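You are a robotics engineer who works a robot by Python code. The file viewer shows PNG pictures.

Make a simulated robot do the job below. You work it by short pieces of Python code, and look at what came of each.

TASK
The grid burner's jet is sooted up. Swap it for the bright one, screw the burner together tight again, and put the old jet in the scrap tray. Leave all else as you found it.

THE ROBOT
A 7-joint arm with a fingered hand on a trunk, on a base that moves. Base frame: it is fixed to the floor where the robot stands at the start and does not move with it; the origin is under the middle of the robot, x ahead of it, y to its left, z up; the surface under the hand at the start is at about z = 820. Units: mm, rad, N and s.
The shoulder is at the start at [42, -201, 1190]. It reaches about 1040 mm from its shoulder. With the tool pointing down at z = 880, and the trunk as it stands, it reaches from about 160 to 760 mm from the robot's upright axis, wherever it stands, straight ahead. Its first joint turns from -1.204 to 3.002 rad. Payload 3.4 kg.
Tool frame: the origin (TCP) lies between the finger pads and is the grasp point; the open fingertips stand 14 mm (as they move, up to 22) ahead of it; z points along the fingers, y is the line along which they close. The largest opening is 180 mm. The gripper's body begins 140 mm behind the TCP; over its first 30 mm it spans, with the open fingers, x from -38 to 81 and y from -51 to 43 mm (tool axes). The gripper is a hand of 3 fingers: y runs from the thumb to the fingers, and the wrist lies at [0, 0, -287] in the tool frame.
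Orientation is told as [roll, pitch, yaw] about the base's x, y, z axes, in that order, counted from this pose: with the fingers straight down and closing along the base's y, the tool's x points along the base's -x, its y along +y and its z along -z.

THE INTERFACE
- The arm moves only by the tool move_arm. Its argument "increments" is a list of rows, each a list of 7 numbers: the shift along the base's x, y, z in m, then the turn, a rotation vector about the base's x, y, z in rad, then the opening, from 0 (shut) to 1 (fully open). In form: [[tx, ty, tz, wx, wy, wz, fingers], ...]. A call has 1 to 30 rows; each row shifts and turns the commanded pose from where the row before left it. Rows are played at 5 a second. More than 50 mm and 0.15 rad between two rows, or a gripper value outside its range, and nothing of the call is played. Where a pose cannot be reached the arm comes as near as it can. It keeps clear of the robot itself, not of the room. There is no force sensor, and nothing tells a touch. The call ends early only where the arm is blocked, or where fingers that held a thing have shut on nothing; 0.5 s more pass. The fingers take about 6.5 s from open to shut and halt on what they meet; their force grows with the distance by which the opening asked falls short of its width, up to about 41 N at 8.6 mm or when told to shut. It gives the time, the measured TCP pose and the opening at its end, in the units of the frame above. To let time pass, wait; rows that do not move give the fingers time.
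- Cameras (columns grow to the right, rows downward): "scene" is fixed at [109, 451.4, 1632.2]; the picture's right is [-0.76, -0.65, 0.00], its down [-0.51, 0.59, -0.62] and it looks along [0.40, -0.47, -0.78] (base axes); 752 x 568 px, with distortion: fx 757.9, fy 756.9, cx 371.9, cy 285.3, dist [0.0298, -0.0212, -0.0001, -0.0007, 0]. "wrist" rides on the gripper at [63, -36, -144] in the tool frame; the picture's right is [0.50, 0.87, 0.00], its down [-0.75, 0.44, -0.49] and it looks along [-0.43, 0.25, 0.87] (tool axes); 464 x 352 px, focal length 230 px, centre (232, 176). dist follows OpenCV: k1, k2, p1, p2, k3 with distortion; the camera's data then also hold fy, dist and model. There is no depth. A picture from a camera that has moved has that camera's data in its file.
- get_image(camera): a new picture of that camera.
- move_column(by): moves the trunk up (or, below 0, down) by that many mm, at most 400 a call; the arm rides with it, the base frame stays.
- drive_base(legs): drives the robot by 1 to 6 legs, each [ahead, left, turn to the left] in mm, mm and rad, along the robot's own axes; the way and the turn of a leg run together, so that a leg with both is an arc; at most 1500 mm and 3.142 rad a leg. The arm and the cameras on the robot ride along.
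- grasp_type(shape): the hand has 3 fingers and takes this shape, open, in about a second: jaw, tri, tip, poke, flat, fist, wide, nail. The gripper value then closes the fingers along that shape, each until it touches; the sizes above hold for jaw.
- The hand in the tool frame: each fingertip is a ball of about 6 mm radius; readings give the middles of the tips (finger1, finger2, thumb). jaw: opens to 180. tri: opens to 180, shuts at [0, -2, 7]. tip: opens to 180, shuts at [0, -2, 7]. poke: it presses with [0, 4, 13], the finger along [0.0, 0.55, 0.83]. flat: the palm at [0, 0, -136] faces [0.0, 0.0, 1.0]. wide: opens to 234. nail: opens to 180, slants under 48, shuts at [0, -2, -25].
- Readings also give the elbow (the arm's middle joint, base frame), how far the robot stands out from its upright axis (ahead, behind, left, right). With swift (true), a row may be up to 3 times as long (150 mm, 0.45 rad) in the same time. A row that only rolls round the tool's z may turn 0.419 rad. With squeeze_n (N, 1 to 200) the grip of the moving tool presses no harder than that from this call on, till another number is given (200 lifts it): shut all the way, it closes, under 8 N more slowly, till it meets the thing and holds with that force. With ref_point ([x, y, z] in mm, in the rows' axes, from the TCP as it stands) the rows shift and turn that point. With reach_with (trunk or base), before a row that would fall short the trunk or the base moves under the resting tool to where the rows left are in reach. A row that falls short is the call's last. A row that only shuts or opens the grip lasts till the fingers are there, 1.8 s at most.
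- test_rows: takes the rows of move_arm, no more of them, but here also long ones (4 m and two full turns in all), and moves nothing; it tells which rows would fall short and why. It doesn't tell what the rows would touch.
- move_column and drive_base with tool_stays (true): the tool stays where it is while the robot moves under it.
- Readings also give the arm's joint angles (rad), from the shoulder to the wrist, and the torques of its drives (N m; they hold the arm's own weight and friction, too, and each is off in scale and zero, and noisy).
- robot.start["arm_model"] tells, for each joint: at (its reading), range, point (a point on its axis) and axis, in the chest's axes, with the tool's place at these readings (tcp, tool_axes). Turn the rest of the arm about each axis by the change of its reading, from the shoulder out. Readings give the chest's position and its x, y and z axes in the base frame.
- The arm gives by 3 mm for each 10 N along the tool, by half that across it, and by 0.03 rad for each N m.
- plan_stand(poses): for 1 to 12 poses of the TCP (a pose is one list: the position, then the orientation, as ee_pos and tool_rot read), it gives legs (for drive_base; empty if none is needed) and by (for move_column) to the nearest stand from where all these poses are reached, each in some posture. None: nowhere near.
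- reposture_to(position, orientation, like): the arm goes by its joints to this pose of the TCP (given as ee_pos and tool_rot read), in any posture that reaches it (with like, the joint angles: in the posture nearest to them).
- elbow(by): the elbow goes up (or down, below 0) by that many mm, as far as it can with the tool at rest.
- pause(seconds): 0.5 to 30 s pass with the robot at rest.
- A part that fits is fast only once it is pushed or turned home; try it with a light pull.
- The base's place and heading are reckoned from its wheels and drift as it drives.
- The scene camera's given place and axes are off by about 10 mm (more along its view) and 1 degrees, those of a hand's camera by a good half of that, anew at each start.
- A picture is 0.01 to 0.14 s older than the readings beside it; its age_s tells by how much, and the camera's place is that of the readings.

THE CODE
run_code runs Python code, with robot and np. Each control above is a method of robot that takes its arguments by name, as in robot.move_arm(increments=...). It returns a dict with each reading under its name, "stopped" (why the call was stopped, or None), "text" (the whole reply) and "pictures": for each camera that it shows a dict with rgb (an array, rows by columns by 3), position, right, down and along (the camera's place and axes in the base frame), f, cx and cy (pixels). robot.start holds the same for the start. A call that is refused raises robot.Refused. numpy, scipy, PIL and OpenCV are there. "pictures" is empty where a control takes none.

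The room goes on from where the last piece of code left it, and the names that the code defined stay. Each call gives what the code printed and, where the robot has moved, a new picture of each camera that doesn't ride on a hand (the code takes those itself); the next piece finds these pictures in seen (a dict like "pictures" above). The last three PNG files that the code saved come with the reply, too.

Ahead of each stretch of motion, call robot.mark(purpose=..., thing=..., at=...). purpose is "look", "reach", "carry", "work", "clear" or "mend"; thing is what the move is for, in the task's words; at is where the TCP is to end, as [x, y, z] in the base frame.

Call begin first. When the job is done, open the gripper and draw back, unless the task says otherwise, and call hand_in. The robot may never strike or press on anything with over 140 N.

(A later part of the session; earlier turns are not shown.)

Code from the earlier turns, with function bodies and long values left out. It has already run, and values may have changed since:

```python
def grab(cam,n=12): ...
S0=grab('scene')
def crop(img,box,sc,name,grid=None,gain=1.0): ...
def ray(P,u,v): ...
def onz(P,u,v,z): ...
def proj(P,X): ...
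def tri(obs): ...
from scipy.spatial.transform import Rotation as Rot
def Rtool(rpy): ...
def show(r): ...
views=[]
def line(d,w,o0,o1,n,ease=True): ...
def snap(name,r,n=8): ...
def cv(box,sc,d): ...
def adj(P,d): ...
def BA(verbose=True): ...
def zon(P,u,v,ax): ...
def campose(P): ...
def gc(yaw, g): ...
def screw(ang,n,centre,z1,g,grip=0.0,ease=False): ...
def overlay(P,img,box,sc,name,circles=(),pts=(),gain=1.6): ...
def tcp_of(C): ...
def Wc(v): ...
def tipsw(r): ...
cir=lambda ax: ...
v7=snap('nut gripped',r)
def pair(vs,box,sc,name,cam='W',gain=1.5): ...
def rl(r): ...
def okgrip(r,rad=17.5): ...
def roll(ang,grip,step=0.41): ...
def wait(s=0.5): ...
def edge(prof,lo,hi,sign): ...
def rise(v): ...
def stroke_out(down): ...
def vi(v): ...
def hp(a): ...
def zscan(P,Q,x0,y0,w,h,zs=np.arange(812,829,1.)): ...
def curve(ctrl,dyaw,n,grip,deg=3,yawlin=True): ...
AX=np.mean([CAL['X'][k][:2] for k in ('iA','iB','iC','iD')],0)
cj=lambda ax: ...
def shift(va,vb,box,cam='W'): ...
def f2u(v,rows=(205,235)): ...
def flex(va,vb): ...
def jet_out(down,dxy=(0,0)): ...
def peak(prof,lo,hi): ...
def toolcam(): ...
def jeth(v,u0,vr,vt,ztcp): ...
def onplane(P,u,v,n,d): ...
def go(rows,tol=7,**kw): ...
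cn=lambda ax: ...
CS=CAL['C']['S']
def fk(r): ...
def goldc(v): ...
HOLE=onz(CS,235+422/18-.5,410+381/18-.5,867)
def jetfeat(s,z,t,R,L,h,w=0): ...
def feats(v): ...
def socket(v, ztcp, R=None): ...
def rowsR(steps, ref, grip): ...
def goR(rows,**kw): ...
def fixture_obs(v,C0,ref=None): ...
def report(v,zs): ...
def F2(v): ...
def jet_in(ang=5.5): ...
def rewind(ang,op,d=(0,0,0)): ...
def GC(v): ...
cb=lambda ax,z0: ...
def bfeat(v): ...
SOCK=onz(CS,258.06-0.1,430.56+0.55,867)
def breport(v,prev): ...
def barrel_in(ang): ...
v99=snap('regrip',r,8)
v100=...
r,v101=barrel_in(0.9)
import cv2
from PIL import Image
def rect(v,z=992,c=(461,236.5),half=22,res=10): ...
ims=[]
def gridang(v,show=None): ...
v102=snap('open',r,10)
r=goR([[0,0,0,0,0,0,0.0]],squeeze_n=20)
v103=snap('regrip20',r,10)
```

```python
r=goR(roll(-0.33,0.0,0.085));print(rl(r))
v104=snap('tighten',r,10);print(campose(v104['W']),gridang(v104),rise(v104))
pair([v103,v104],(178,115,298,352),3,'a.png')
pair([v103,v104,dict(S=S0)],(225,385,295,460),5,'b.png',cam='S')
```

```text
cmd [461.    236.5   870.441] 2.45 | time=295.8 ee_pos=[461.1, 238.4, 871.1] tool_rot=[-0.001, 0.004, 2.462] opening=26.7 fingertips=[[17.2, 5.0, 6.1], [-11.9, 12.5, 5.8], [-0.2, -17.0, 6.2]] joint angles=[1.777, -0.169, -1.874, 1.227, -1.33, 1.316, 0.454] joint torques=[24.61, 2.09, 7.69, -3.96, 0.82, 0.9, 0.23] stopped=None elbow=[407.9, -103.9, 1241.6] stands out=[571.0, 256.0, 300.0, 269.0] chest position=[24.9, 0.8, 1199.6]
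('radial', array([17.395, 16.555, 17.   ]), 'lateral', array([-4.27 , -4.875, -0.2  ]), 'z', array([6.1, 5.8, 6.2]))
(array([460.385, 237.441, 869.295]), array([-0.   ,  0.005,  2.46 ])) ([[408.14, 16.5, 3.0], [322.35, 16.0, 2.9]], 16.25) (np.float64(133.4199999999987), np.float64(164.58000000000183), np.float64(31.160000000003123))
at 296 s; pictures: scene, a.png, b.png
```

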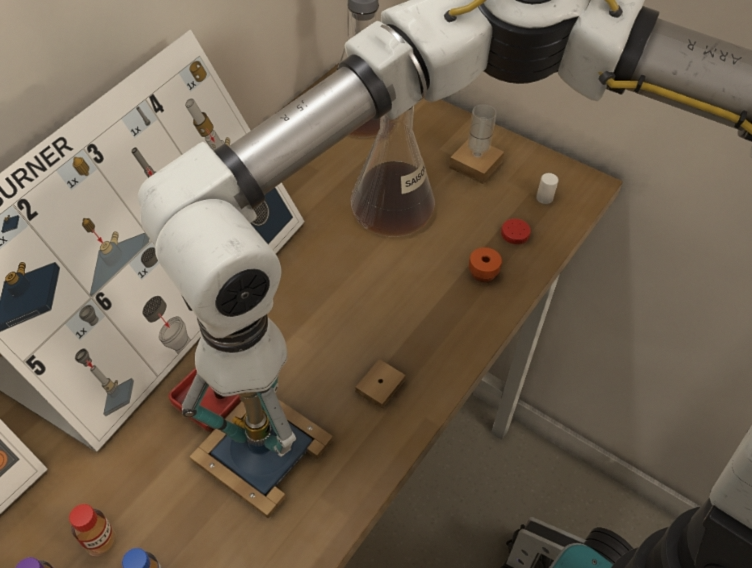

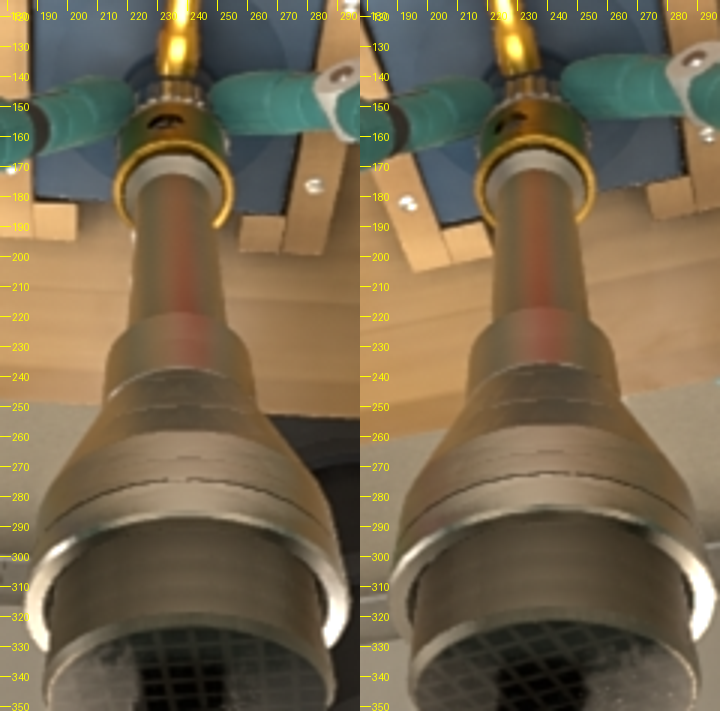

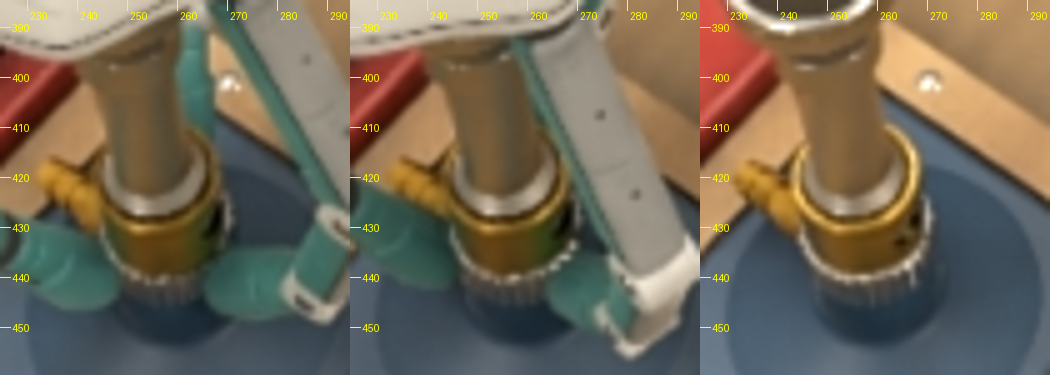

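```python
q=robot.get_image(camera='wrist');print([k for k in q]);print(q['text'][:600])
if 'joint torques' in q:
    T=np.array([robot.get_image(camera='wrist')['joint torques'] for _ in range(30)]);print(T.mean(0),T.std(0))
for i in (6,7,9,10,11,12,13,14,15):
    v=views[i];print(i,v['name'],v['r']['time'],v['r']['ee_pos'],v['r']['tool_rot'],v['r']['opening'],v['r']['fingertips'],v['r']['joint torques'])
print()
for v in views[-22:]:
    print(v['name'],v['r']['time'],v['r']['ee_pos'],v['r']['tool_rot'],v['r']['opening'],np.round(rl(v['r'])[1],1),np.round(rl(v['r'])[3],1),v['r']['joint torques'][4:])
```

```text
['stopped', 'text', 'taken', 'pictures']
taken
6 at nut 18.6 [461.6, 236.1, 871.1] [0.002, 0.006, 0.198] 43.2 [[25.2, 14.9, 6.2], [-25.3, 13.8, 8.6], [-0.2, -28.1, 7.3]] [23.26, 0.74, 8.54, -2.92, 0.89, 0.05, 0.02]
7 nut gripped 20.1 [461.9, 235.9, 870.7] [0.002, 0.006, 0.199] 23.8 [[15.7, 9.4, 6.8], [-14.8, 9.1, 7.3], [-0.2, -17.0, 6.2]] [23.96, 0.85, 9.58, -2.24, 1.25, 0.01, 0.01]
9 nut turn 22.3 [461.8, 236.5, 870.8] [0.003, 0.0, 0.589] 25.2 [[15.7, 10.1, 7.5], [-16.0, 7.3, 7.0], [-0.4, -17.4, 5.8]] [25.63, 0.3, 9.65, -3.08, 0.79, -0.09, -0.19]
10 nut turn 24.3 [475.4, 246.5, 869.8] [-0.02, -0.051, 0.948] 0.0 [[-8.3, -29.8, -6.1], [41.2, 11.6, -13.1], [0.0, 3.0, 2.9]] [18.73, -2.4, 6.09, 6.83, 7.0, 7.12, -0.05]
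11 released 26.4 [461.7, 237.6, 871.5] [0.0, 0.002, 0.948] 46.8 [[26.3, 15.3, 7.1], [-26.3, 15.3, 7.6], [0.0, -29.6, 7.1]] [23.17, 0.9, 8.56, -2.11, 0.74, 0.01, 0.01]
12 nut gripped 27.9 [460.5, 237.4, 870.5] [0.0, 0.002, 0.948] 24.6 [[15.4, 8.5, 6.9], [-15.5, 9.0, 6.6], [0.0, -18.0, 7.2]] [23.75, 1.04, 8.75, -2.34, 0.85, 0.31, 0.08]
13 nut turn 29.9 [460.9, 237.1, 870.6] [0.003, 0.003, 1.851] 24.3 [[13.5, 9.0, 6.1], [-15.5, 9.0, 6.6], [0.0, -16.9, 7.4]] [23.89, 0.4, 7.98, -1.64, 1.0, 0.79, -0.14]
14 nut turn 33.3 [460.9, 237.5, 870.9] [-0.001, -0.005, -2.48] 23.8 [[15.9, 8.0, 6.7], [-15.7, 9.0, 7.8], [0.6, -18.2, 7.1]] [23.22, -0.24, 8.25, -1.76, 0.9, 0.37, 0.03]
15 nut turn 36.6 [461.1, 237.1, 871.3] [0.0, 0.004, -0.534] 23.7 [[14.1, 7.9, 7.7], [-15.9, 8.4, 7.2], [0.4, -17.6, 6.9]] [24.86, 0.79, 8.45, -2.47, 0.32, 0.29, 0.03]

barrel gripped 239.6 [544.2, 68.2, 834.3] [-0.002, 0.001, -3.083] 25.5 [18.6 17.2 18.4] [ 0.1 -0.1 -0.6] [0.8, 0.17, 0.01]
lifted 241.0 [544.8, 67.5, 846.6] [-0.002, 0.001, -3.083] 25.5 [17.3 17.5 17.8] [ 0.8 -1.5  0. ] [1.0, 0.04, -0.05]
over jet 245.4 [460.5, 238.0, 905.8] [-0.005, 0.006, -0.703] 24.5 [17.3 17.5 17.8] [ 0.8 -1.5  0. ] [0.87, 0.13, -0.03]
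over spigot 246.9 [460.1, 236.9, 884.4] [0.035, 0.009, -0.698] 24.6 [17.3 17.5 17.8] [ 0.8 -1.5  0. ] [0.9, -0.01, 0.13]
on spigot 248.5 [460.8, 236.3, 878.8] [0.035, 0.009, -0.698] 24.6 [17.3 17.4 17.8] [ 0.8 -2.   0. ] [0.64, -0.03, -0.08]
screw 253.1 [461.7, 238.0, 878.2] [0.034, 0.006, 2.756] 25.6 [17.3 17.4 17.8] [ 0.8 -2.   0. ] [1.03, 0.64, 0.07]
screw 257.3 [462.4, 234.8, 877.7] [0.03, 0.003, 0.08] 25.1 [17.3 18.2 17.8] [ 0.8 -1.   0. ] [1.02, 0.41, 0.07]
pull 258.3 [460.5, 235.6, 878.4] [0.03, 0.005, 0.082] 25.0 [17.3 18.2 17.8] [ 0.8 -1.   0. ] [1.3, 0.1, 0.06]
rewound 263.1 [460.4, 237.0, 876.1] [-0.001, 0.004, -0.699] 39.7 [25.1 25.3 26. ] [ 0.7 -0.5  0.5] [0.89, 0.04, 0.07]
grip 264.3 [460.4, 237.0, 875.8] [-0.002, 0.002, -0.701] 25.3 [18.2 19.3 17.1] [-1.   0.5  0.3] [0.91, 0.02, 0.04]
turn 268.7 [461.2, 236.6, 874.2] [-0.004, 0.001, 0.079] 25.3 [16.9 18.3 17.1] [0.5 0.4 0.3] [1.09, -0.3, 0.1]
rewound 273.4 [460.6, 236.5, 875.9] [-0.003, 0.003, -0.698] 39.8 [25.5 25.6 24.8] [0.2 0.  0.3] [0.96, 0.17, -0.01]
grip 275.2 [461.1, 236.6, 873.0] [-0.005, 0.004, -0.702] 25.4 [18.4 18.8 17.4] [-0.5  0.8  0.1] [0.81, 0.11, 0.03]
turn 278.9 [461.0, 237.2, 872.2] [-0.004, 0.002, 1.186] 25.1 [16.4 18.8 17.4] [-0.1  0.8  0.1] [1.17, 0.28, 0.07]
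turn 281.1 [460.5, 237.1, 872.0] [-0.002, 0.005, 0.086] 25.1 [16.4 18.8 17.4] [-0.1  0.8  0.1] [1.22, 0.19, 0.06]
rewound 286.3 [460.4, 236.4, 872.6] [-0.003, 0.006, -0.697] 38.9 [25.  24.5 26.3] [0.9 0.4 0.4] [0.8, 0.01, -0.03]
regrip 287.7 [461.5, 237.1, 872.0] [-0.004, 0.006, -0.698] 25.1 [19.6 17.4 18.4] [0.2 0.2 0.4] [0.69, 0.05, 0.01]
turn 289.9 [460.4, 237.1, 872.4] [-0.002, 0.001, -2.596] 24.7 [19.6 17.4 18.4] [0.2 0.2 0.4] [0.39, 0.14, 0.17]
turn 291.3 [462.6, 238.0, 871.7] [-0.002, 0.005, 2.789] 24.9 [15.9 19.1 16.4] [-5.  -4.2 -0.4] [1.63, 0.18, 0.32]
open 293.0 [461.1, 236.5, 872.3] [-0.003, 0.002, 2.787] 34.1 [22.8 23.1 22.7] [-0.5 -0.6 -0.1] [0.81, 0.13, -0.01]
regrip20 294.5 [461.3, 237.9, 871.7] [-0.002, 0.002, 2.786] 27.2 [17.1 17.  17. ] [ 0.   0.2 -0.2] [1.07, 0.39, 0.06]
tighten 295.8 [461.1, 238.4, 871.1] [-0.001, 0.004, 2.462] 26.7 [17.4 16.6 17. ] [-4.3 -4.9 -0.2] [0.82, 0.9, 0.23]
at 296 s; pictures: none, as the robot has not moved
```

```python
pair([views[6],views[7],views[9],views[11]],(200,120,270,190),6,'a.png',gain=1.8)
pair([v101,v102,v103,v104],(200,120,270,190),6,'b.png',gain=1.8)
print(campose(views[7]['W']),campose(views[9]['W']))
crop(S0['rgb'],(0,20,310,460),3,'c.png',0,1.2) if False else Image.fromarray(np.clip(np.asarray(S0['rgb'])[20:460,0:310]*1.2,0,255).astype(np.uint8)).resize((930,1320),Image.LANCZOS).save('c.png')
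```

```text
(array([461.448, 236.028, 870.795]), array([0.   , 0.005, 0.198])) (array([461.718, 236.403, 870.761]), array([0.002, 0.002, 0.59 ]))
at 296 s; pictures: a.png, b.png, c.png
```

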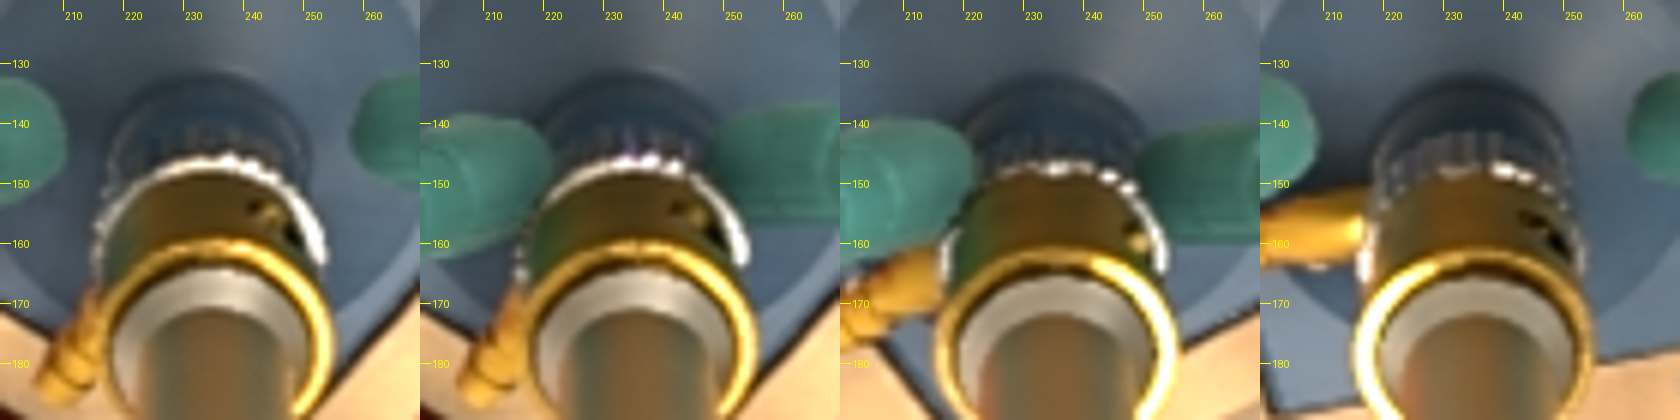

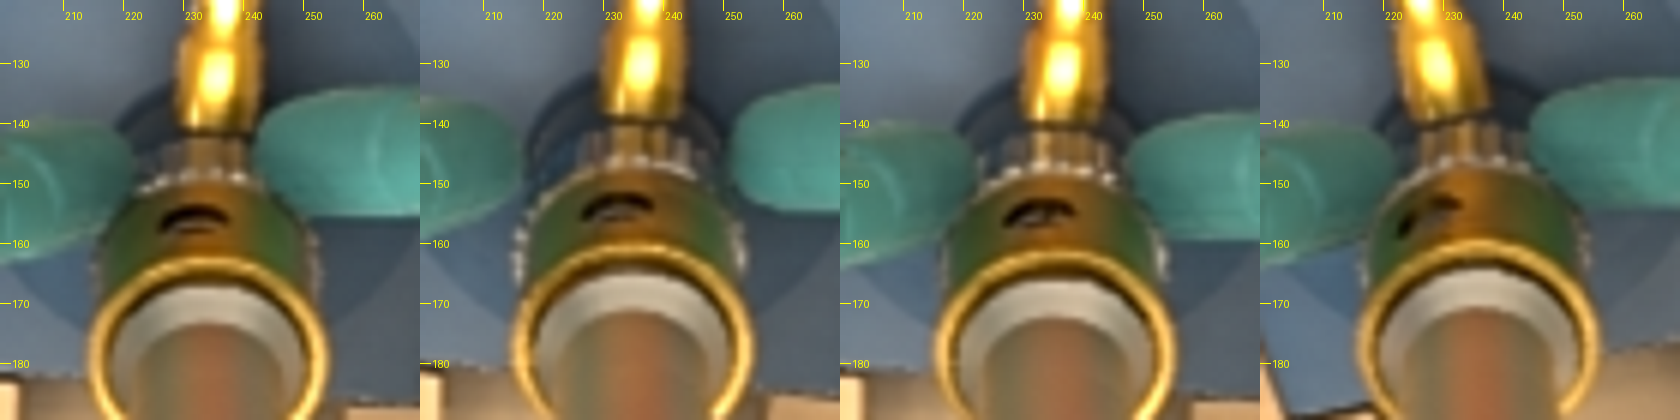

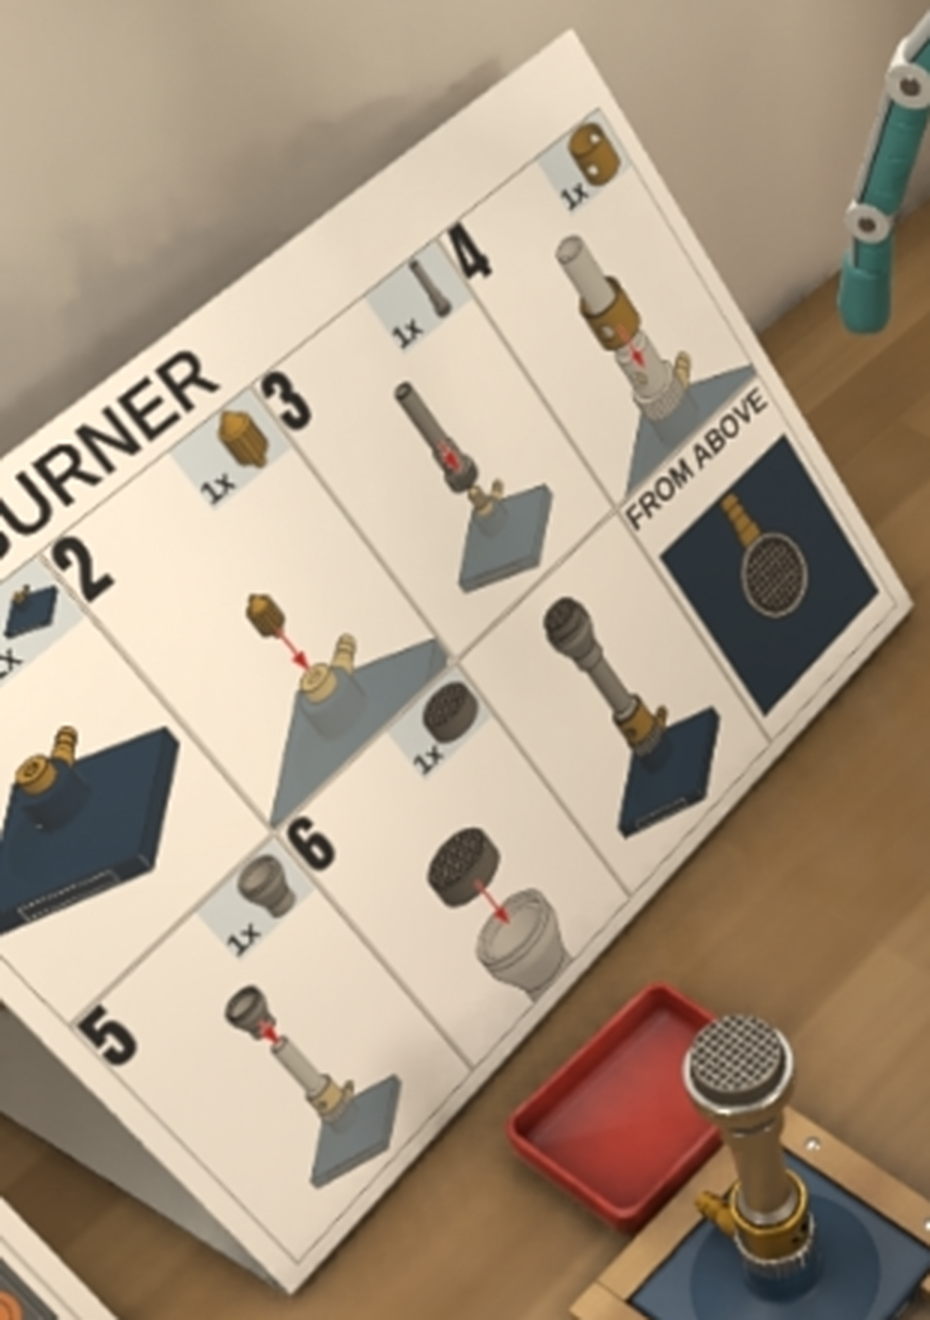

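```python
def gridang2(v,zg):
    W=v['W'];z=W['position'][2]-(v['r']['ee_pos'][2]+144-zg)
    R=Rot.from_euler('xyz',v['r']['tool_rot']).as_matrix()
    c=np.array(v['r']['ee_pos'][:2])
    I,m=rect(v,z=z,c=c,half=16,res=10)
    G=np.clip(I.mean(2),0,None);G=np.log(G+8);H=cv2.GaussianBlur(G,(0,0),2)-cv2.GaussianBlur(G,(0,0),9)
    n=G.shape[0];xs=(np.arange(n)-n/2)/10;X,Y=np.meshgrid(xs,-xs)
    mm=cv2.erode(m.astype(np.uint8),np.ones((27,27)))>0
    w=(np.hypot(X,Y)<10.5)&mm
    if w.sum()<300: return None,I
    Xw,Yw,Hw=X[w][::5],Y[w][::5],H[w][::5]
    out=[]
    for off in (0,90):
        best=(0,0,0)
        for ad in np.arange(-45,45,0.5):
            a=np.radians(ad+off);t=Xw*np.cos(a)+Yw*np.sin(a)
            for p in np.arange(2.6,3.5,0.15):
                s=abs((Hw*np.exp(2j*np.pi*t/p)).sum())
                if s>best[0]: best=(s,ad,p)
        out.append(np.round(best,1).tolist())
    return out,I
for i,v in enumerate(views):
    s=''
    if (11<=i<=22) or i>=len(views)-22:
        s=gridang2(v,v['r']['ee_pos'][2]+110.5)[0]
    print(i,v['name'],v['r']['time'],v['r']['ee_pos'][2],v['r']['tool_rot'][2],v['r']['joint angles'][6],np.round(rl(v['r'])[3],1),v['r']['joint torques'][6],s)
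```

```text
-0.3] 0.06 
2 round tube 7.5 919.4 0.346 2.567 [-0.1 -0.5  0.3] 0.06 
3 gripped 9.5 918.2 0.346 2.567 [-0.6 -0.3 -0.1] 0.05 
4 turn1 12.1 921.1 1.801 1.126 [17.1 13.3 -0.5] -0.04 
5 released 14.7 919.7 1.8 1.122 [ 0.2 -0.  -0.7] 0.08 
6 at nut 18.6 871.1 0.198 2.723 [ 0.3  0.7 -0.2] 0.02 
7 nut gripped 20.1 870.7 0.199 2.723 [ 0.3 -0.5 -0.2] 0.01 
8 nut turn 20.1 870.7 0.199 2.723 [ 0.3 -0.5 -0.2] 0.01 
9 nut turn 22.3 870.8 0.589 2.335 [ 0.9  1.7 -0.4] -0.19 
10 nut turn 24.3 869.8 0.948 2.007 [-21.7 -30.6   0. ] -0.05 
11 released 26.4 871.5 0.948 1.979 [ 0.1 -0.1  0. ] 0.01 [[245.8, 43.5, 2.9], [249.9, 43.5, 2.9]]
12 nut gripped 27.9 870.5 0.948 1.981 [-0.3 -0.   0. ] 0.08 [[192.0, 44.0, 2.9], [190.4, -45.0, 2.9]]
13 nut turn 29.9 870.6 1.851 1.08 [ 1. -0.  0.] -0.14 [[155.8, 1.0, 2.9], [161.8, 3.0, 2.9]]
14 nut turn 33.3 870.9 -2.48 -0.867 [-1.   0.1  0.6] 0.03 [[289.0, 25.5, 3.0], [300.9, 24.5, 3.0]]
15 nut turn 36.6 871.3 -0.534 -2.815 [-0.2  0.7  0.4] 0.03 [[223.3, -43.5, 2.9], [213.7, 44.5, 2.9]]
16 pull 37.8 874.0 -0.537 -2.81 [1.1 0.6 0.4] 0.02 [[157.4, -41.0, 2.8], [148.3, -45.0, 2.8]]
17 open 39.3 873.1 -0.537 -2.812 [0.2 0.  0. ] 0.0 [[277.2, 44.5, 2.9], [282.0, -44.0, 2.9]]
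18 rewound 42.7 871.8 0.099 2.822 [ 0.2 -0.2  0. ] 0.09 [[254.4, 44.5, 2.9], [260.5, -44.0, 2.9]]
19 grip2 43.7 872.6 0.1 2.822 [-0.   0.6 -0.7] 0.01 [[277.4, 44.5, 2.9], [287.2, -43.5, 2.9]]
20 turn 48.1 872.6 2.9 0.031 [-0.7  0.3 -0.7] 0.0 [[218.8, 27.5, 3.0], [151.3, 30.0, 2.9]]
21 turn 52.5 873.7 -0.583 -2.766 [-0.9  0.3 -0.7] -0.04 [[265.7, 8.0, 2.9], [249.7, 8.5, 2.9]]
22 pull 53.3 873.3 -0.583 -2.766 [-0.9  0.3 -0.7] -0.03 [[316.9, 8.0, 2.9], [297.4, 7.5, 2.9]]
23 pull 53.8 873.8 -0.583 -2.766 [-0.9  0.3 -0.7] -0.06 
24 rewound 58.4 872.6 0.1 2.827 [ 0.1 -0.2 -0.5] 0.05 
25 turn 63.0 873.1 2.294 0.637 [-0.4 -0.   0. ] -0.03 
26 turn 68.4 876.0 -0.589 -2.759 [-0.4 -0.   0.3] 0.07 
27 rewound 73.3 875.3 0.092 2.833 [ 0.4 -0.6 -0.1] 0.07 
28 turn 78.8 879.5 -0.583 -2.768 [0.4 0.1 0.1] -0.03 
29 lifted 80.9 924.2 -0.583 -2.766 [0.4 0.1 0.1] 0.07 
30 park 85.2 839.4 -3.088 -0.494 [0.4 0.1 0.1] 0.04 
31 park 86.5 834.3 -3.087 -0.494 [0.4 0.1 0.1] 0.02 
32 let go 88.4 834.3 -3.087 -0.496 [ 0.2 -0.6  0.5] 0.06 
33 over jet 94.6 894.0 0.098 2.813 [ 0.3  0.2 -0.2] 0.05 
34 jet gripped 96.8 882.0 0.098 2.813 [ 0.6  0.  -0.5] 0.07 
35 jet turn 98.6 881.8 0.696 2.22 [2.8 2.1 0. ] -0.08 
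36 jet turn 100.1 882.2 1.052 1.871 [-11.  -12.9   0. ] 0.0 
37 jet open 101.2 883.0 1.049 1.873 [ 0.3  0.9 -0.9] 0.04 
38 jet grip 102.6 883.4 1.049 1.873 [ 0.5 -0.8  0. ] 0.06 
39 jet turn 104.6 882.2 1.942 0.983 [ 0.5  0.2 -0.3] 0.01 
40 jet turn 108.1 883.0 -0.586 -2.761 [ 0.1  0.3 -0.6] -0.02 
41 jet pull 108.9 883.5 -0.589 -2.761 [ 0.1  0.1 -0.6] -0.01 
42 rewound 113.6 882.9 0.092 2.826 [-0.2 -0.2  0.1] 0.11 
43 grip 115.1 884.6 0.095 2.824 [ 0.6 -0.4  0.3] 0.05 
44 turn 120.0 885.2 -0.588 -2.752 [ 0.6 -0.2  0.1] 0.02 
45 rewound 124.9 884.2 0.089 2.827 [-0.  -0.7 -0.9] 0.05 
46 grip 126.3 884.0 0.09 2.824 [-0.   0.5  0.3] 0.07 
47 turn 131.3 885.8 -0.592 -2.756 [-0.   0.5  0.3] -0.07 
48 rewound 135.2 884.5 1.995 0.937 [-0.2  0.7  0.1] 0.02 
49 grip 136.4 884.2 1.996 0.935 [ 0.2 -0.7 -0.2] 0.04 
50 turn 142.2 889.0 -0.587 -2.761 [-0.4  0.1 -0.2] -0.01 
51 in tray 144.8 896.0 -0.596 -3.0 [-0.4  0.6 -0.2] 0.07 
52 dropped 146.1 896.0 -0.596 -2.998 [-0.1 -0.1  0.1] 0.06 
53 over new jet 150.2 871.2 -0.971 -2.468 [-0.1 -0.1  0.1] -0.04 
54 at new jet 152.1 840.7 -0.975 -2.494 [ 0.5 -0.5  0. ] -0.08 
55 relieved 153.5 871.4 -0.984 -2.403 [-0.8 -0.2  0.1] 0.03 
56 elbow up 155.0 871.6 -0.984 -2.471 [-0.8 -0.2  0.1] -0.04 
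57 over jet 157.0 857.2 -0.984 -2.498 [-0.7 -0.1 -0.6] 0.04 
58 at new jet 158.4 839.2 -0.984 -2.485 [-0.2 -0.1  0.4] 0.1 
59 at new jet 159.6 839.2 -0.984 -2.485 [-0.8  0.2  0.3] 0.01 
60 new jet gripped 161.0 839.1 -0.984 -2.485 [ 0.2 -0.8 -0.2] 0.03 
61 over socket 165.7 895.2 -0.734 -2.674 [ 0.2 -0.8 -0.2] 0.08 
62 over socket 167.0 888.9 -0.735 -2.571 [ 0.2 -0.8 -0.2] 0.05 
63 in socket 168.7 884.3 -0.734 -2.569 [ 0.2 -0.8 -0.2] 0.13 
64 screw 172.0 884.5 -2.424 -1.065 [ 0.2 -0.8  0.8] -0.02 
65 recentred 173.7 886.5 -2.422 -1.061 [-0.9 -0.1  0.3] -0.03 
66 recentred 174.5 886.3 -2.422 -1.056 [-0.9 -0.1  0.3] -0.02 
67 lowered 176.3 884.0 -2.422 -1.058 [-0.6 -0.1  0.3] -0.02 
68 screw 179.7 881.5 1.971 0.745 [-0.6 -0.1  0.3] 0.04 
69 screw 183.1 881.2 0.078 2.78 [-0.5 -0.9  0.3] 0.07 
70 pull 184.3 882.5 0.08 2.779 [-0.5 -0.6  0.3] 0.05 
71 rewound 189.2 885.5 -0.702 -2.663 [-0.5 -0.4 -0.2] 0.01 
72 grip 190.5 885.2 -0.704 -2.662 [ 0.1 -0.2 -0.1] 0.05 
73 turn 195.1 884.7 0.076 2.719 [ 0.1 -0.2 -0.1] 0.02 
74 rewound 199.8 883.1 -0.7 -2.669 [-0.3 -0.8 -0.2] -0.1 
75 grip 200.8 882.8 -0.702 -2.667 [0.6 0.9 0.2] 0.02 
76 turn 205.4 883.1 0.08 2.723 [0.6 0.9 0.2] 0.06 
77 rewound 210.1 883.4 -0.698 -2.667 [ 0.1 -0.4 -0.4] -0.02 
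78 grip 211.4 883.0 -0.702 -2.667 [ 0.5 -0.2 -0.1] -0.01 
79 turn 213.0 883.2 -1.9 -1.466 [-0.3 -0.2 -0.1] 0.04 
80 turn 214.5 883.1 -3.1 -0.271 [-0.3  0.6 -0.1] 0.02 
81 turn 216.0 883.0 1.985 0.909 [-0.3  0.6 -0.1] 0.05 
82 turn 217.5 882.8 0.785 2.061 [-1.2 -1.5 -0.1] 0.11 
83 tighten 219.6 882.3 0.564 2.271 [-2.  -1.2 -0.4] 0.11 
84 tighten 220.7 882.8 0.347 2.475 [-2.   2.7  0.4] 0.03 
85 tighten 222.0 882.8 0.129 2.684 [-2.   0.9  0.4] 0.14 
86 rewound 224.6 883.5 1.427 1.449 [-0.8 -0.3 -0.6] 0.07 
87 grip 226.0 883.2 1.425 1.45 [ 0.8 -1.4  0.1] 0.0 
88 tighten 227.4 883.2 1.075 1.791 [-2.1 -1.2  0.1] 0.13 
89 tighten 228.7 883.4 0.876 1.981 [-2.4 -1.3  0.1] 0.04 
90 tighten 230.0 883.4 0.676 2.164 [-2.4 -3.  -1.1] 0.16 
91 jet done 231.3 883.1 0.673 2.166 [-0.4 -1.2  0.4] 0.0 
92 at barrel 236.6 850.2 -3.081 -0.517 [-0.5 -0.4  0.6] 0.0 
93 round nut 238.2 834.7 -3.081 -0.513 [ 0.1  0.7 -0.1] 0.05 
94 barrel gripped 239.6 834.3 -3.083 -0.513 [ 0.1 -0.1 -0.6] 0.01 [[337.2, -37.5, 2.8], [340.9, -37.5, 2.6]]
95 lifted 241.0 846.6 -3.083 -0.515 [ 0.8 -1.5  0. ] -0.05 [[197.9, -36.5, 2.8], [183.1, -36.0, 2.6]]
96 over jet 245.4 905.8 -0.703 -2.663 [ 0.8 -1.5  0. ] -0.03 [[248.3, 10.5, 2.6], [267.9, 9.5, 2.8]]
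97 over spigot 246.9 884.4 -0.698 -2.634 [ 0.8 -1.5  0. ] 0.13 [[241.7, 8.0, 2.8], [227.1, 9.0, 2.8]]
98 on spigot 248.5 878.8 -0.698 -2.637 [ 0.8 -2.   0. ] -0.08 [[297.7, 9.0, 2.8], [280.3, 8.5, 2.8]]
99 screw 253.1 878.2 2.756 0.143 [ 0.8 -2.   0. ] 0.07 [[197.1, 27.5, 2.8], [190.0, 28.0, 2.8]]
100 screw 257.3 877.7 0.08 2.766 [ 0.8 -1.   0. ] 0.07 [[280.8, -37.0, 2.8], [294.5, -36.0, 2.8]]
101 pull 258.3 878.4 0.082 2.766 [ 0.8 -1.   0. ] 0.06 [[251.9, -37.0, 2.8], [262.1, -37.0, 2.8]]
102 rewound 263.1 876.1 -0.699 -2.66 [ 0.7 -0.5  0.5] 0.07 [[338.0, -36.5, 2.8], [324.3, -36.5, 2.8]]
103 grip 264.3 875.8 -0.701 -2.656 [-1.   0.5  0.3] 0.04 [[335.5, -36.5, 2.8], [322.4, -37.0, 2.8]]
104 turn 268.7 874.2 0.079 2.772 [0.5 0.4 0.3] 0.1 [[277.6, 11.5, 2.8], [242.9, 11.0, 2.8]]
105 rewound 273.4 875.9 -0.698 -2.662 [0.2 0.  0.3] -0.01 [[338.4, 11.5, 2.8], [345.5, 11.0, 2.8]]
106 grip 275.2 873.0 -0.702 -2.662 [-0.5  0.8  0.1] 0.03 [[280.5, 12.0, 3.0], [233.5, 11.5, 2.9]]
107 turn 278.9 872.2 1.186 1.707 [-0.1  0.8  0.1] 0.07 [[180.8, 29.5, 2.9], [222.7, 28.5, 2.9]]
108 turn 281.1 872.0 0.086 2.773 [-0.1  0.8  0.1] 0.06 [[229.1, -35.0, 2.9], [243.1, -34.0, 2.9]]
109 rewound 286.3 872.6 -0.697 -2.665 [0.9 0.4 0.4] -0.03 [[377.4, -34.5, 2.8], [357.7, -35.0, 2.8]]
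110 regrip 287.7 872.0 -0.698 -2.665 [0.2 0.2 0.4] 0.01 [[298.2, -34.5, 2.9], [253.8, -35.0, 2.9]]
111 turn 289.9 872.4 -2.596 -0.77 [0.2 0.2 0.4] 0.17 [[314.0, 39.0, 2.9], [282.3, 38.0, 2.9]]
112 turn 291.3 871.7 2.789 0.127 [-5.  -4.2 -0.4] 0.32 [[191.7, 17.0, 2.9], [178.1, 18.0, 2.9]]
113 open 293.0 872.3 2.787 0.129 [-0.5 -0.6 -0.1] -0.01 [[238.8, 16.0, 2.9], [250.2, 16.0, 2.9]]
114 regrip20 294.5 871.7 2.786 0.131 [ 0.   0.2 -0.2] 0.06 [[206.4, 16.5, 3.0], [205.8, 16.0, 3.0]]
115 tighten 295.8 871.1 2.462 0.454 [-4.3 -4.9 -0.2] 0.23 [[234.1, 17.0, 3.0], [193.6, 16.0, 2.9]]
at 296 s; pictures: none, as the robot has not moved
```

```python
def simgrip(sched,mu,k0,rho=37.,Kr=0.5,Ka=1.9,R=12.,rt=6.,steps=9000):
    # vectorised over parameter sets; hand frame, nut turns by -D (hand leads by D)
    mu,k0,Kr=np.broadcast_arrays(*[np.atleast_1d(np.array(a,float)) for a in (mu,k0,Kr)])
    n=len(mu);L0=rho-R-rt;kap=k0*(rho-18.)**2
    D3=np.array([[.866,.5],[-.866,.5],[0,-1.]]);T3=np.stack([-D3[:,1],D3[:,0]],1)
    L=np.full((n,3),L0);a=np.zeros((n,3));c=np.zeros((n,2));ft=np.zeros((n,3));ph0=None;out=[]
    kn=40.;kt=30.;dt=0.006;Dp=0
    ts=np.linspace(0,len(sched)-1,steps);Fs=np.interp(ts,range(len(sched)),[s[0] for s in sched]);Ds=np.interp(ts,range(len(sched)),[s[1] for s in sched])
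    ap=a.copy()
    for i in range(steps):
        F,D=Fs[i],Ds[i]
        u=-D3*np.cos(a)[...,None]+T3*np.sin(a)[...,None];w=D3*np.sin(a)[...,None]+T3*np.cos(a)[...,None]
        P=rho*D3+L[...,None]*u;d=P-c[:,None];dist=np.linalg.norm(d,axis=2);nn=d/dist[...,None];tt=np.stack([-nn[...,1],nn[...,0]],-1)
        ph=np.arctan2((d*T3).sum(2),(d*D3).sum(2))
        if ph0 is None: ph0=ph
        slip=(R+rt)*(ph-ph0)+rt*(a-ap)+R*(D-Dp);ph0=ph;ap=a.copy();Dp=D
        N=kn*np.clip(R+rt-dist,0,None);ft=np.clip(ft+kt*slip,-mu[:,None]*N,mu[:,None]*N)
        f=N[...,None]*nn-ft[...,None]*tt
        Fi=F-Kr[:,None]*(L-L.mean(1,keepdims=True))
        L=L+dt*(Fi+(f*u).sum(2))
        a=a+dt*((f*w).sum(2)*L-rt*ft-kap[:,None]*a)/(L+rt)**2;a[:,2]=0
        c=c+dt*(-f.sum(1)-Ka*c)
        if i%50==0 or i==steps-1: out.append((F,D,ft.sum(1)*R/1000,(P*T3).sum(2),c.copy()))
    return out
M,K,KR=[g.ravel() for g in np.meshgrid([.3,.4,.5,.6,.8,1.0],[1,1.5,2,2.5,3,4,5,7],[0,1,3,9])]
o1=simgrip([(0,0),(11,0),(11,.18),(11,.35),(11,.52)],M,K,Kr=KR,steps=4000)[-1]
o2=simgrip([(0,0),(20,0),(20,.16),(20,.325)],M,K,Kr=KR,steps=3000)[-1]
err=((o1[3][:,:2]-[-5,-4.2])**2).sum(1)/.5+((o2[3][:,:2]-[-4.3,-4.9])**2).sum(1)/.5+(o1[4][:,0]+1.3)**2/.4+(o2[4][:,0]-.55)**2/.4+(o1[2]-.24)**2/.0036+(o2[2]-.15)**2/.0036
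for j in np.argsort(err)[:10]: print(round(err[j],1),M[j],K[j],KR[j],np.round([o1[2][j],o2[2][j]],3),o1[3][j,:2],o1[4][j],o2[3][j,:2],o2[4][j])
```

```text
10.7 0.4 3.0 1 [0.156 0.152] [-4.426 -4.014] [-0.98  -0.245] [-3.328 -3.477] [1.391 0.027]
11.7 0.5 4.0 1 [0.221 0.232] [-4.321 -3.694] [-1.384 -0.384] [-3.272 -3.428] [1.401 0.025]
12.2 0.5 3.0 3 [0.191 0.178] [-4.375 -4.543] [-0.303  0.149] [-3.208 -3.366] [1.086 0.068]
12.8 0.4 3.0 3 [0.173 0.145] [-4.312 -4.451] [-0.509  0.14 ] [-3.067 -3.198] [0.671 0.069]
13.5 0.4 2.5 1 [0.13  0.131] [-4.531 -4.28 ] [-0.574 -0.15 ] [-3.49  -3.705] [1.836 0.049]
13.7 0.5 3.0 1 [0.175 0.195] [-4.519 -4.18 ] [-0.634 -0.213] [-3.568 -3.871] [2.25  0.079]
13.9 0.6 3.0 3 [0.21  0.213] [-4.44  -4.637] [-0.092  0.157] [-3.363 -3.543] [1.532 0.06 ]
14.0 0.5 2.5 3 [0.161 0.155] [-4.449 -4.713] [-0.074  0.207] [-3.309 -3.484] [1.303 0.071]
14.1 0.3 2.5 1 [0.112 0.094] [-4.432 -4.11 ] [-0.931 -0.18 ] [-3.236 -3.321] [0.981 0.008]
14.3 0.6 4.0 3 [0.267 0.257] [-4.299 -4.316] [-0.526  0.05 ] [-3.168 -3.312] [1.107 0.052]
at 296 s; pictures: none, as the robot has not moved
```

```python
J=np.argsort(err)[:7]
def show(name,s):
    o=simgrip(s,M[J],K[J],Kr=KR[J],steps=1200*(len(s)-1))
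    T=np.array([x[2] for x in o])
    print(name,'max',np.round(T.max(0),3),'end',np.round(T[-1],2),'s',np.round(o[-1][3][:,:2].mean(1),1),'x',np.round(o[-1][4][:,0],1))
b=[(0,0),(20,0),(20,.325)]
for F in (11,14,17,20):
    for D in (.6,.8,1.0): show(f'F{F} D{D}',b+[(F,.36),(F,D)])
show('orig',[(0,0),(15,0),(15,.12),(32,.2),(32,.48)])
for F in (26,32,41): show(f'regrip{F}',[(0,0),(F,0),(F,.2),(F,.4)])
```

```text
F11 D0.6 max [0.16  0.237 0.201 0.182 0.144 0.201 0.22 ] end [0.16 0.23 0.2  0.18 0.13 0.18 0.22] s [-4.8 -4.6 -5.1 -5.  -5.  -5.  -5.2] x [-1.2 -1.7 -0.4 -0.6 -0.8 -0.9 -0.2]
F11 D0.8 max [0.167 0.238 0.216 0.192 0.144 0.201 0.236] end [0.16 0.24 0.22 0.19 0.13 0.18 0.24] s [-6.4 -5.6 -6.8 -6.  -6.7 -6.6 -6.9] x [-1.8 -2.2 -0.7 -1.  -1.2 -1.4 -0.4]
F11 D1.0 max [0.174 0.237 0.222 0.196 0.145 0.201 0.242] end [0.14 0.22 0.21 0.2  0.11 0.16 0.23] s [-8.  -5.7 -8.5 -7.  -8.3 -8.2 -8.6] x [-2.1 -2.1 -0.8 -1.4 -1.5 -1.7 -0.5]
F14 D0.6 max [0.16  0.237 0.191 0.168 0.144 0.201 0.217] end [0.15 0.22 0.19 0.17 0.12 0.17 0.21] s [-5.  -4.8 -5.3 -5.2 -5.2 -5.2 -5.4] x [-0.8 -1.3 -0.1 -0.4 -0.3 -0.3  0.2]
F14 D0.8 max [0.16  0.237 0.199 0.175 0.144 0.201 0.223] end [0.14 0.22 0.19 0.17 0.1  0.16 0.22] s [-6.6 -6.3 -7.  -6.8 -6.9 -6.8 -7.1] x [-1.3 -2.  -0.3 -0.6 -0.7 -0.8 -0. ]
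F14 D1.0 max [0.162 0.237 0.205 0.182 0.144 0.201 0.229] end [0.11 0.19 0.18 0.16 0.08 0.13 0.21] s [-8.2 -7.9 -8.7 -8.5 -8.6 -8.5 -8.8] x [-1.7 -2.4 -0.5 -0.8 -1.  -1.2 -0.1]
F17 D0.6 max [0.16  0.237 0.182 0.154 0.144 0.201 0.217] end [0.14 0.22 0.18 0.15 0.11 0.17 0.21] s [-5.2 -5.  -5.4 -5.3 -5.5 -5.5 -5.6] x [-0.3 -0.7  0.2 -0.1  0.2  0.3  0.6]
F17 D0.8 max [0.16  0.237 0.188 0.16  0.144 0.201 0.217] end [0.11 0.2  0.17 0.14 0.08 0.14 0.2 ] s [-6.8 -6.5 -7.1 -7.  -7.1 -7.1 -7.3] x [-0.8 -1.4  0.  -0.4 -0.2 -0.2  0.4]
F17 D1.0 max [0.16  0.237 0.194 0.167 0.144 0.201 0.223] end [0.07 0.16 0.15 0.12 0.04 0.1  0.18] s [-8.5 -8.1 -8.8 -8.7 -8.8 -8.7 -9. ] x [-1.2 -1.9 -0.1 -0.5 -0.4 -0.5  0.3]
F20 D0.6 max [0.16  0.237 0.182 0.149 0.144 0.201 0.217] end [0.12 0.21 0.17 0.14 0.09 0.16 0.21] s [-5.5 -5.2 -5.6 -5.4 -5.8 -5.8 -5.8] x [ 0.3 -0.1  0.6  0.2  0.9  1.1  1.1]
F20 D0.8 max [0.16  0.238 0.186 0.153 0.144 0.201 0.221] end [0.09 0.18 0.15 0.12 0.06 0.12 0.19] s [-7.1 -6.8 -7.3 -7.1 -7.4 -7.4 -7.5] x [-0.3 -0.8  0.4 -0.1  0.5  0.5  0.9]
F20 D1.0 max [0.162 0.244 0.192 0.159 0.144 0.203 0.227] end [0.04 0.13 0.12 0.08 0.   0.07 0.15] s [-8.7 -8.4 -9.  -8.8 -9.1 -9.1 -9.2] x [-0.6 -1.3  0.3 -0.2  0.2  0.2  0.8]
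orig max [0.169 0.3   0.218 0.167 0.107 0.179 0.273] end [0.15 0.29 0.18 0.12 0.11 0.18 0.26] s [-6.1 -6.  -5.4 -5.1 -6.2 -6.2 -5.9] x [4.6 4.6 2.9 1.9 4.9 4.9 4.2]
regrip26 max [0.177 0.276 0.203 0.16  0.149 0.224 0.25 ] end [0.16 0.26 0.18 0.14 0.13 0.22 0.24] s [-4.6 -4.5 -4.3 -4.  -4.9 -5.1 -4.5] x [2.7 2.7 1.8 1.2 3.4 4.  2.6]
regrip32 max [0.155 0.272 0.217 0.171 0.094 0.155 0.259] end [0.16 0.27 0.2  0.13 0.09 0.16 0.26] s [-5.1 -5.  -4.8 -4.4 -5.2 -5.1 -5. ] x [4.1 4.  3.  2.1 4.1 4.1 3.8]
regrip41 max [0.037 0.151 0.14  0.139 0.024 0.037 0.14 ] end [ 0.03  0.15  0.14  0.14 -0.03  0.03  0.14] s [-5.2 -5.1 -5.1 -5.1 -5.3 -5.2 -5.1] x [4.1 4.  3.9 3.8 4.2 4.1 3.9]
at 296 s; pictures: none, as the robot has not moved
```

```python
def show2(name,s,**kw):
    o=simgrip(s,M[J],K[J],Kr=KR[J],steps=1500*(len(s)-1),**kw)
    T=np.array([x[2] for x in o])
    print(name,'max',np.round(T.max(0),2),'end',np.round(T[-1],2),'s',np.round(o[-1][3][:,:2].mean(1),1),'x',np.round(o[-1][4][:,0],1))
for F in (12,16,20,24):
    for D in (.15,.3): show2(f'head F{F} D{D}',[(0,0),(F,0),(F,D/2),(F,D)],R=16.2,Ka=0.3)
from PIL import ImageDraw
def circ_ov(v,items,box,sc,name):
    W=v['W'];im=Image.fromarray(np.clip(np.asarray(W['rgb'])*1.5,0,255).astype(np.uint8)).crop(box).resize(((box[2]-box[0])*sc,(box[3]-box[1])*sc),Image.BICUBIC)
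    d=ImageDraw.Draw(im);t=np.linspace(0,2*np.pi,60);c=v['r']['ee_pos']
    for rad,z,col in items:
        P=np.stack([c[0]+rad*np.cos(t),c[1]+rad*np.sin(t),np.full_like(t,z)],1)-np.array(W['position'])
        a=P@np.array(W['along']);u=W['cx']+W['f']*(P@np.array(W['right']))/a;w=W['cy']+W['f']*(P@np.array(W['down']))/a
        for x,y in zip(u,w): 
            x=(x+.5-box[0])*sc;y=(y+.5-box[1])*sc;d.ellipse([x-1,y-1,x+1,y+1],fill=col)
    return im
it=[(16.2,976.4,'red'),(16.2,967,'cyan'),(13.5,984,'yellow')]
a=circ_ov(views[1],it,(195,110,275,200),8,'');b_=circ_ov(views[2],it,(180,190,290,310),6,'')
o=Image.new('RGB',(a.width+b_.width,720));o.paste(a,(0,0));o.paste(b_,(a.width,0));o.save('a.png')
```

```text
head F12 D0.15 max [0.21 0.28 0.24 0.21 0.19 0.25 0.27] end [0.21 0.28 0.24 0.21 0.19 0.25 0.27] s [-1.7 -1.6 -1.7 -1.6 -1.8 -1.9 -1.8] x [ 0.1 -0.   0.3  0.   0.6  0.7  0.6]
head F12 D0.3 max [0.24 0.31 0.32 0.26 0.23 0.29 0.36] end [0.24 0.31 0.32 0.26 0.23 0.29 0.36] s [-2.4 -2.  -3.1 -2.4 -3.  -2.9 -3.2] x [-1.3 -1.  -0.5 -0.3 -1.1 -1.2 -0.2]
head F16 D0.15 max [0.25 0.34 0.27 0.23 0.23 0.3  0.31] end [0.25 0.34 0.27 0.23 0.23 0.3  0.31] s [-2.  -1.9 -1.9 -1.8 -2.2 -2.3 -2. ] x [1.1 1.  0.8 0.4 1.7 1.9 1.2]
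head F16 D0.3 max [0.27 0.37 0.34 0.3  0.25 0.32 0.38] end [0.27 0.37 0.34 0.3  0.25 0.32 0.38] s [-3.  -2.8 -3.3 -3.2 -3.3 -3.3 -3.4] x [-0.9 -1.4 -0.  -0.4 -0.1 -0.   0.4]
head F20 D0.15 max [0.29 0.4  0.3  0.25 0.23 0.29 0.35] end [0.29 0.4  0.3  0.25 0.23 0.29 0.35] s [-2.4 -2.3 -2.1 -2.  -2.4 -2.4 -2.3] x [2.1 2.  1.4 0.9 2.1 2.1 1.9]
head F20 D0.3 max [0.3  0.41 0.35 0.3  0.27 0.37 0.4 ] end [0.29 0.41 0.35 0.3  0.27 0.36 0.4 ] s [-3.4 -3.2 -3.5 -3.4 -3.8 -3.8 -3.7] x [ 0.3 -0.3  0.6  0.1  1.3  1.5  1.1]
head F24 D0.15 max [0.26 0.37 0.33 0.27 0.2  0.26 0.33] end [0.26 0.37 0.33 0.27 0.2  0.26 0.33] s [-2.4 -2.3 -2.3 -2.2 -2.4 -2.4 -2.3] x [2.1 2.  1.9 1.4 2.2 2.1 1.9]
head F24 D0.3 max [0.34 0.48 0.36 0.3  0.3  0.42 0.43] end [0.32 0.46 0.36 0.3  0.29 0.42 0.43] s [-4.  -3.7 -3.8 -3.6 -4.4 -4.5 -4. ] x [1.7 1.1 1.2 0.6 2.9 3.2 1.9]
at 296 s; pictures: a.png
```

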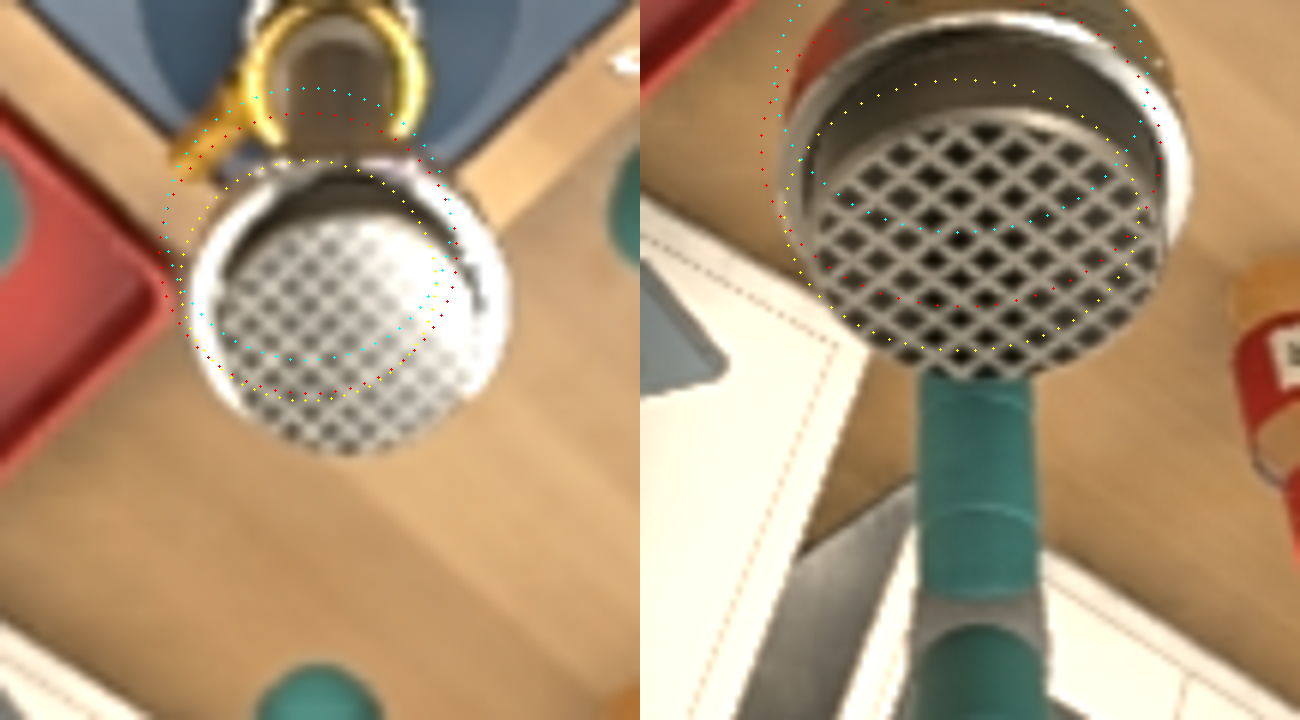

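```python
print(SOCK,HOLE,AX)
def front(v,row,rad,col=236):
    C0=Wc(v);o_,d_=ray(C0,col,row);c=np.array(SOCK[:2]);A_=d_[:2]@d_[:2];B_=2*d_[:2]@(o_[:2]-c);C_=(o_[:2]-c)@(o_[:2]-c)-rad**2
    t=(-B_-np.sqrt(B_*B_-4*A_*C_))/2/A_;return round((o_+t*d_)[2],1)
for rad in (16.5,17,17.5,18): print(rad,[front(v102,y,rad) for y in (255.5,272,284)])
print('grid',front(v102,319,14.3))
cc=[((*SOCK[:2],980.5),17.2),((*SOCK[:2],971),17.2),((*SOCK[:2],989),14.3)]
a1=overlay(Wc(v102),v102['W']['rgb'],(178,200,302,352),5,'tmp.jpg',cc)
a2=overlay(Wc(views[2]),views[2]['W']['rgb'],(185,140,285,265),6,'tmp.jpg',cc)
a3=overlay(CS,S0['rgb'],(215,345,275,408),12,'tmp.jpg',cc,gain=1.2)
o=Image.new('RGB',(a1.width+a2.width+a3.width,760));o.paste(a1,(0,0));o.paste(a2,(a1.width,0));o.paste(a3,(a1.width+a2.width,0));o.save('a.png')
```

```text
[460.695 237.11  867.   ] [461.1   236.749 867.   ] [461.494 236.822]
16.5 [np.float64(974.3), np.float64(980.8), np.float64(984.9)]
17 [np.float64(974.7), np.float64(981.2), np.float64(985.3)]
17.5 [np.float64(975.2), np.float64(981.6), np.float64(985.6)]
18 [np.float64(975.6), np.float64(981.9), np.float64(986.0)]
grid 993.7
at 296 s; pictures: a.png
```

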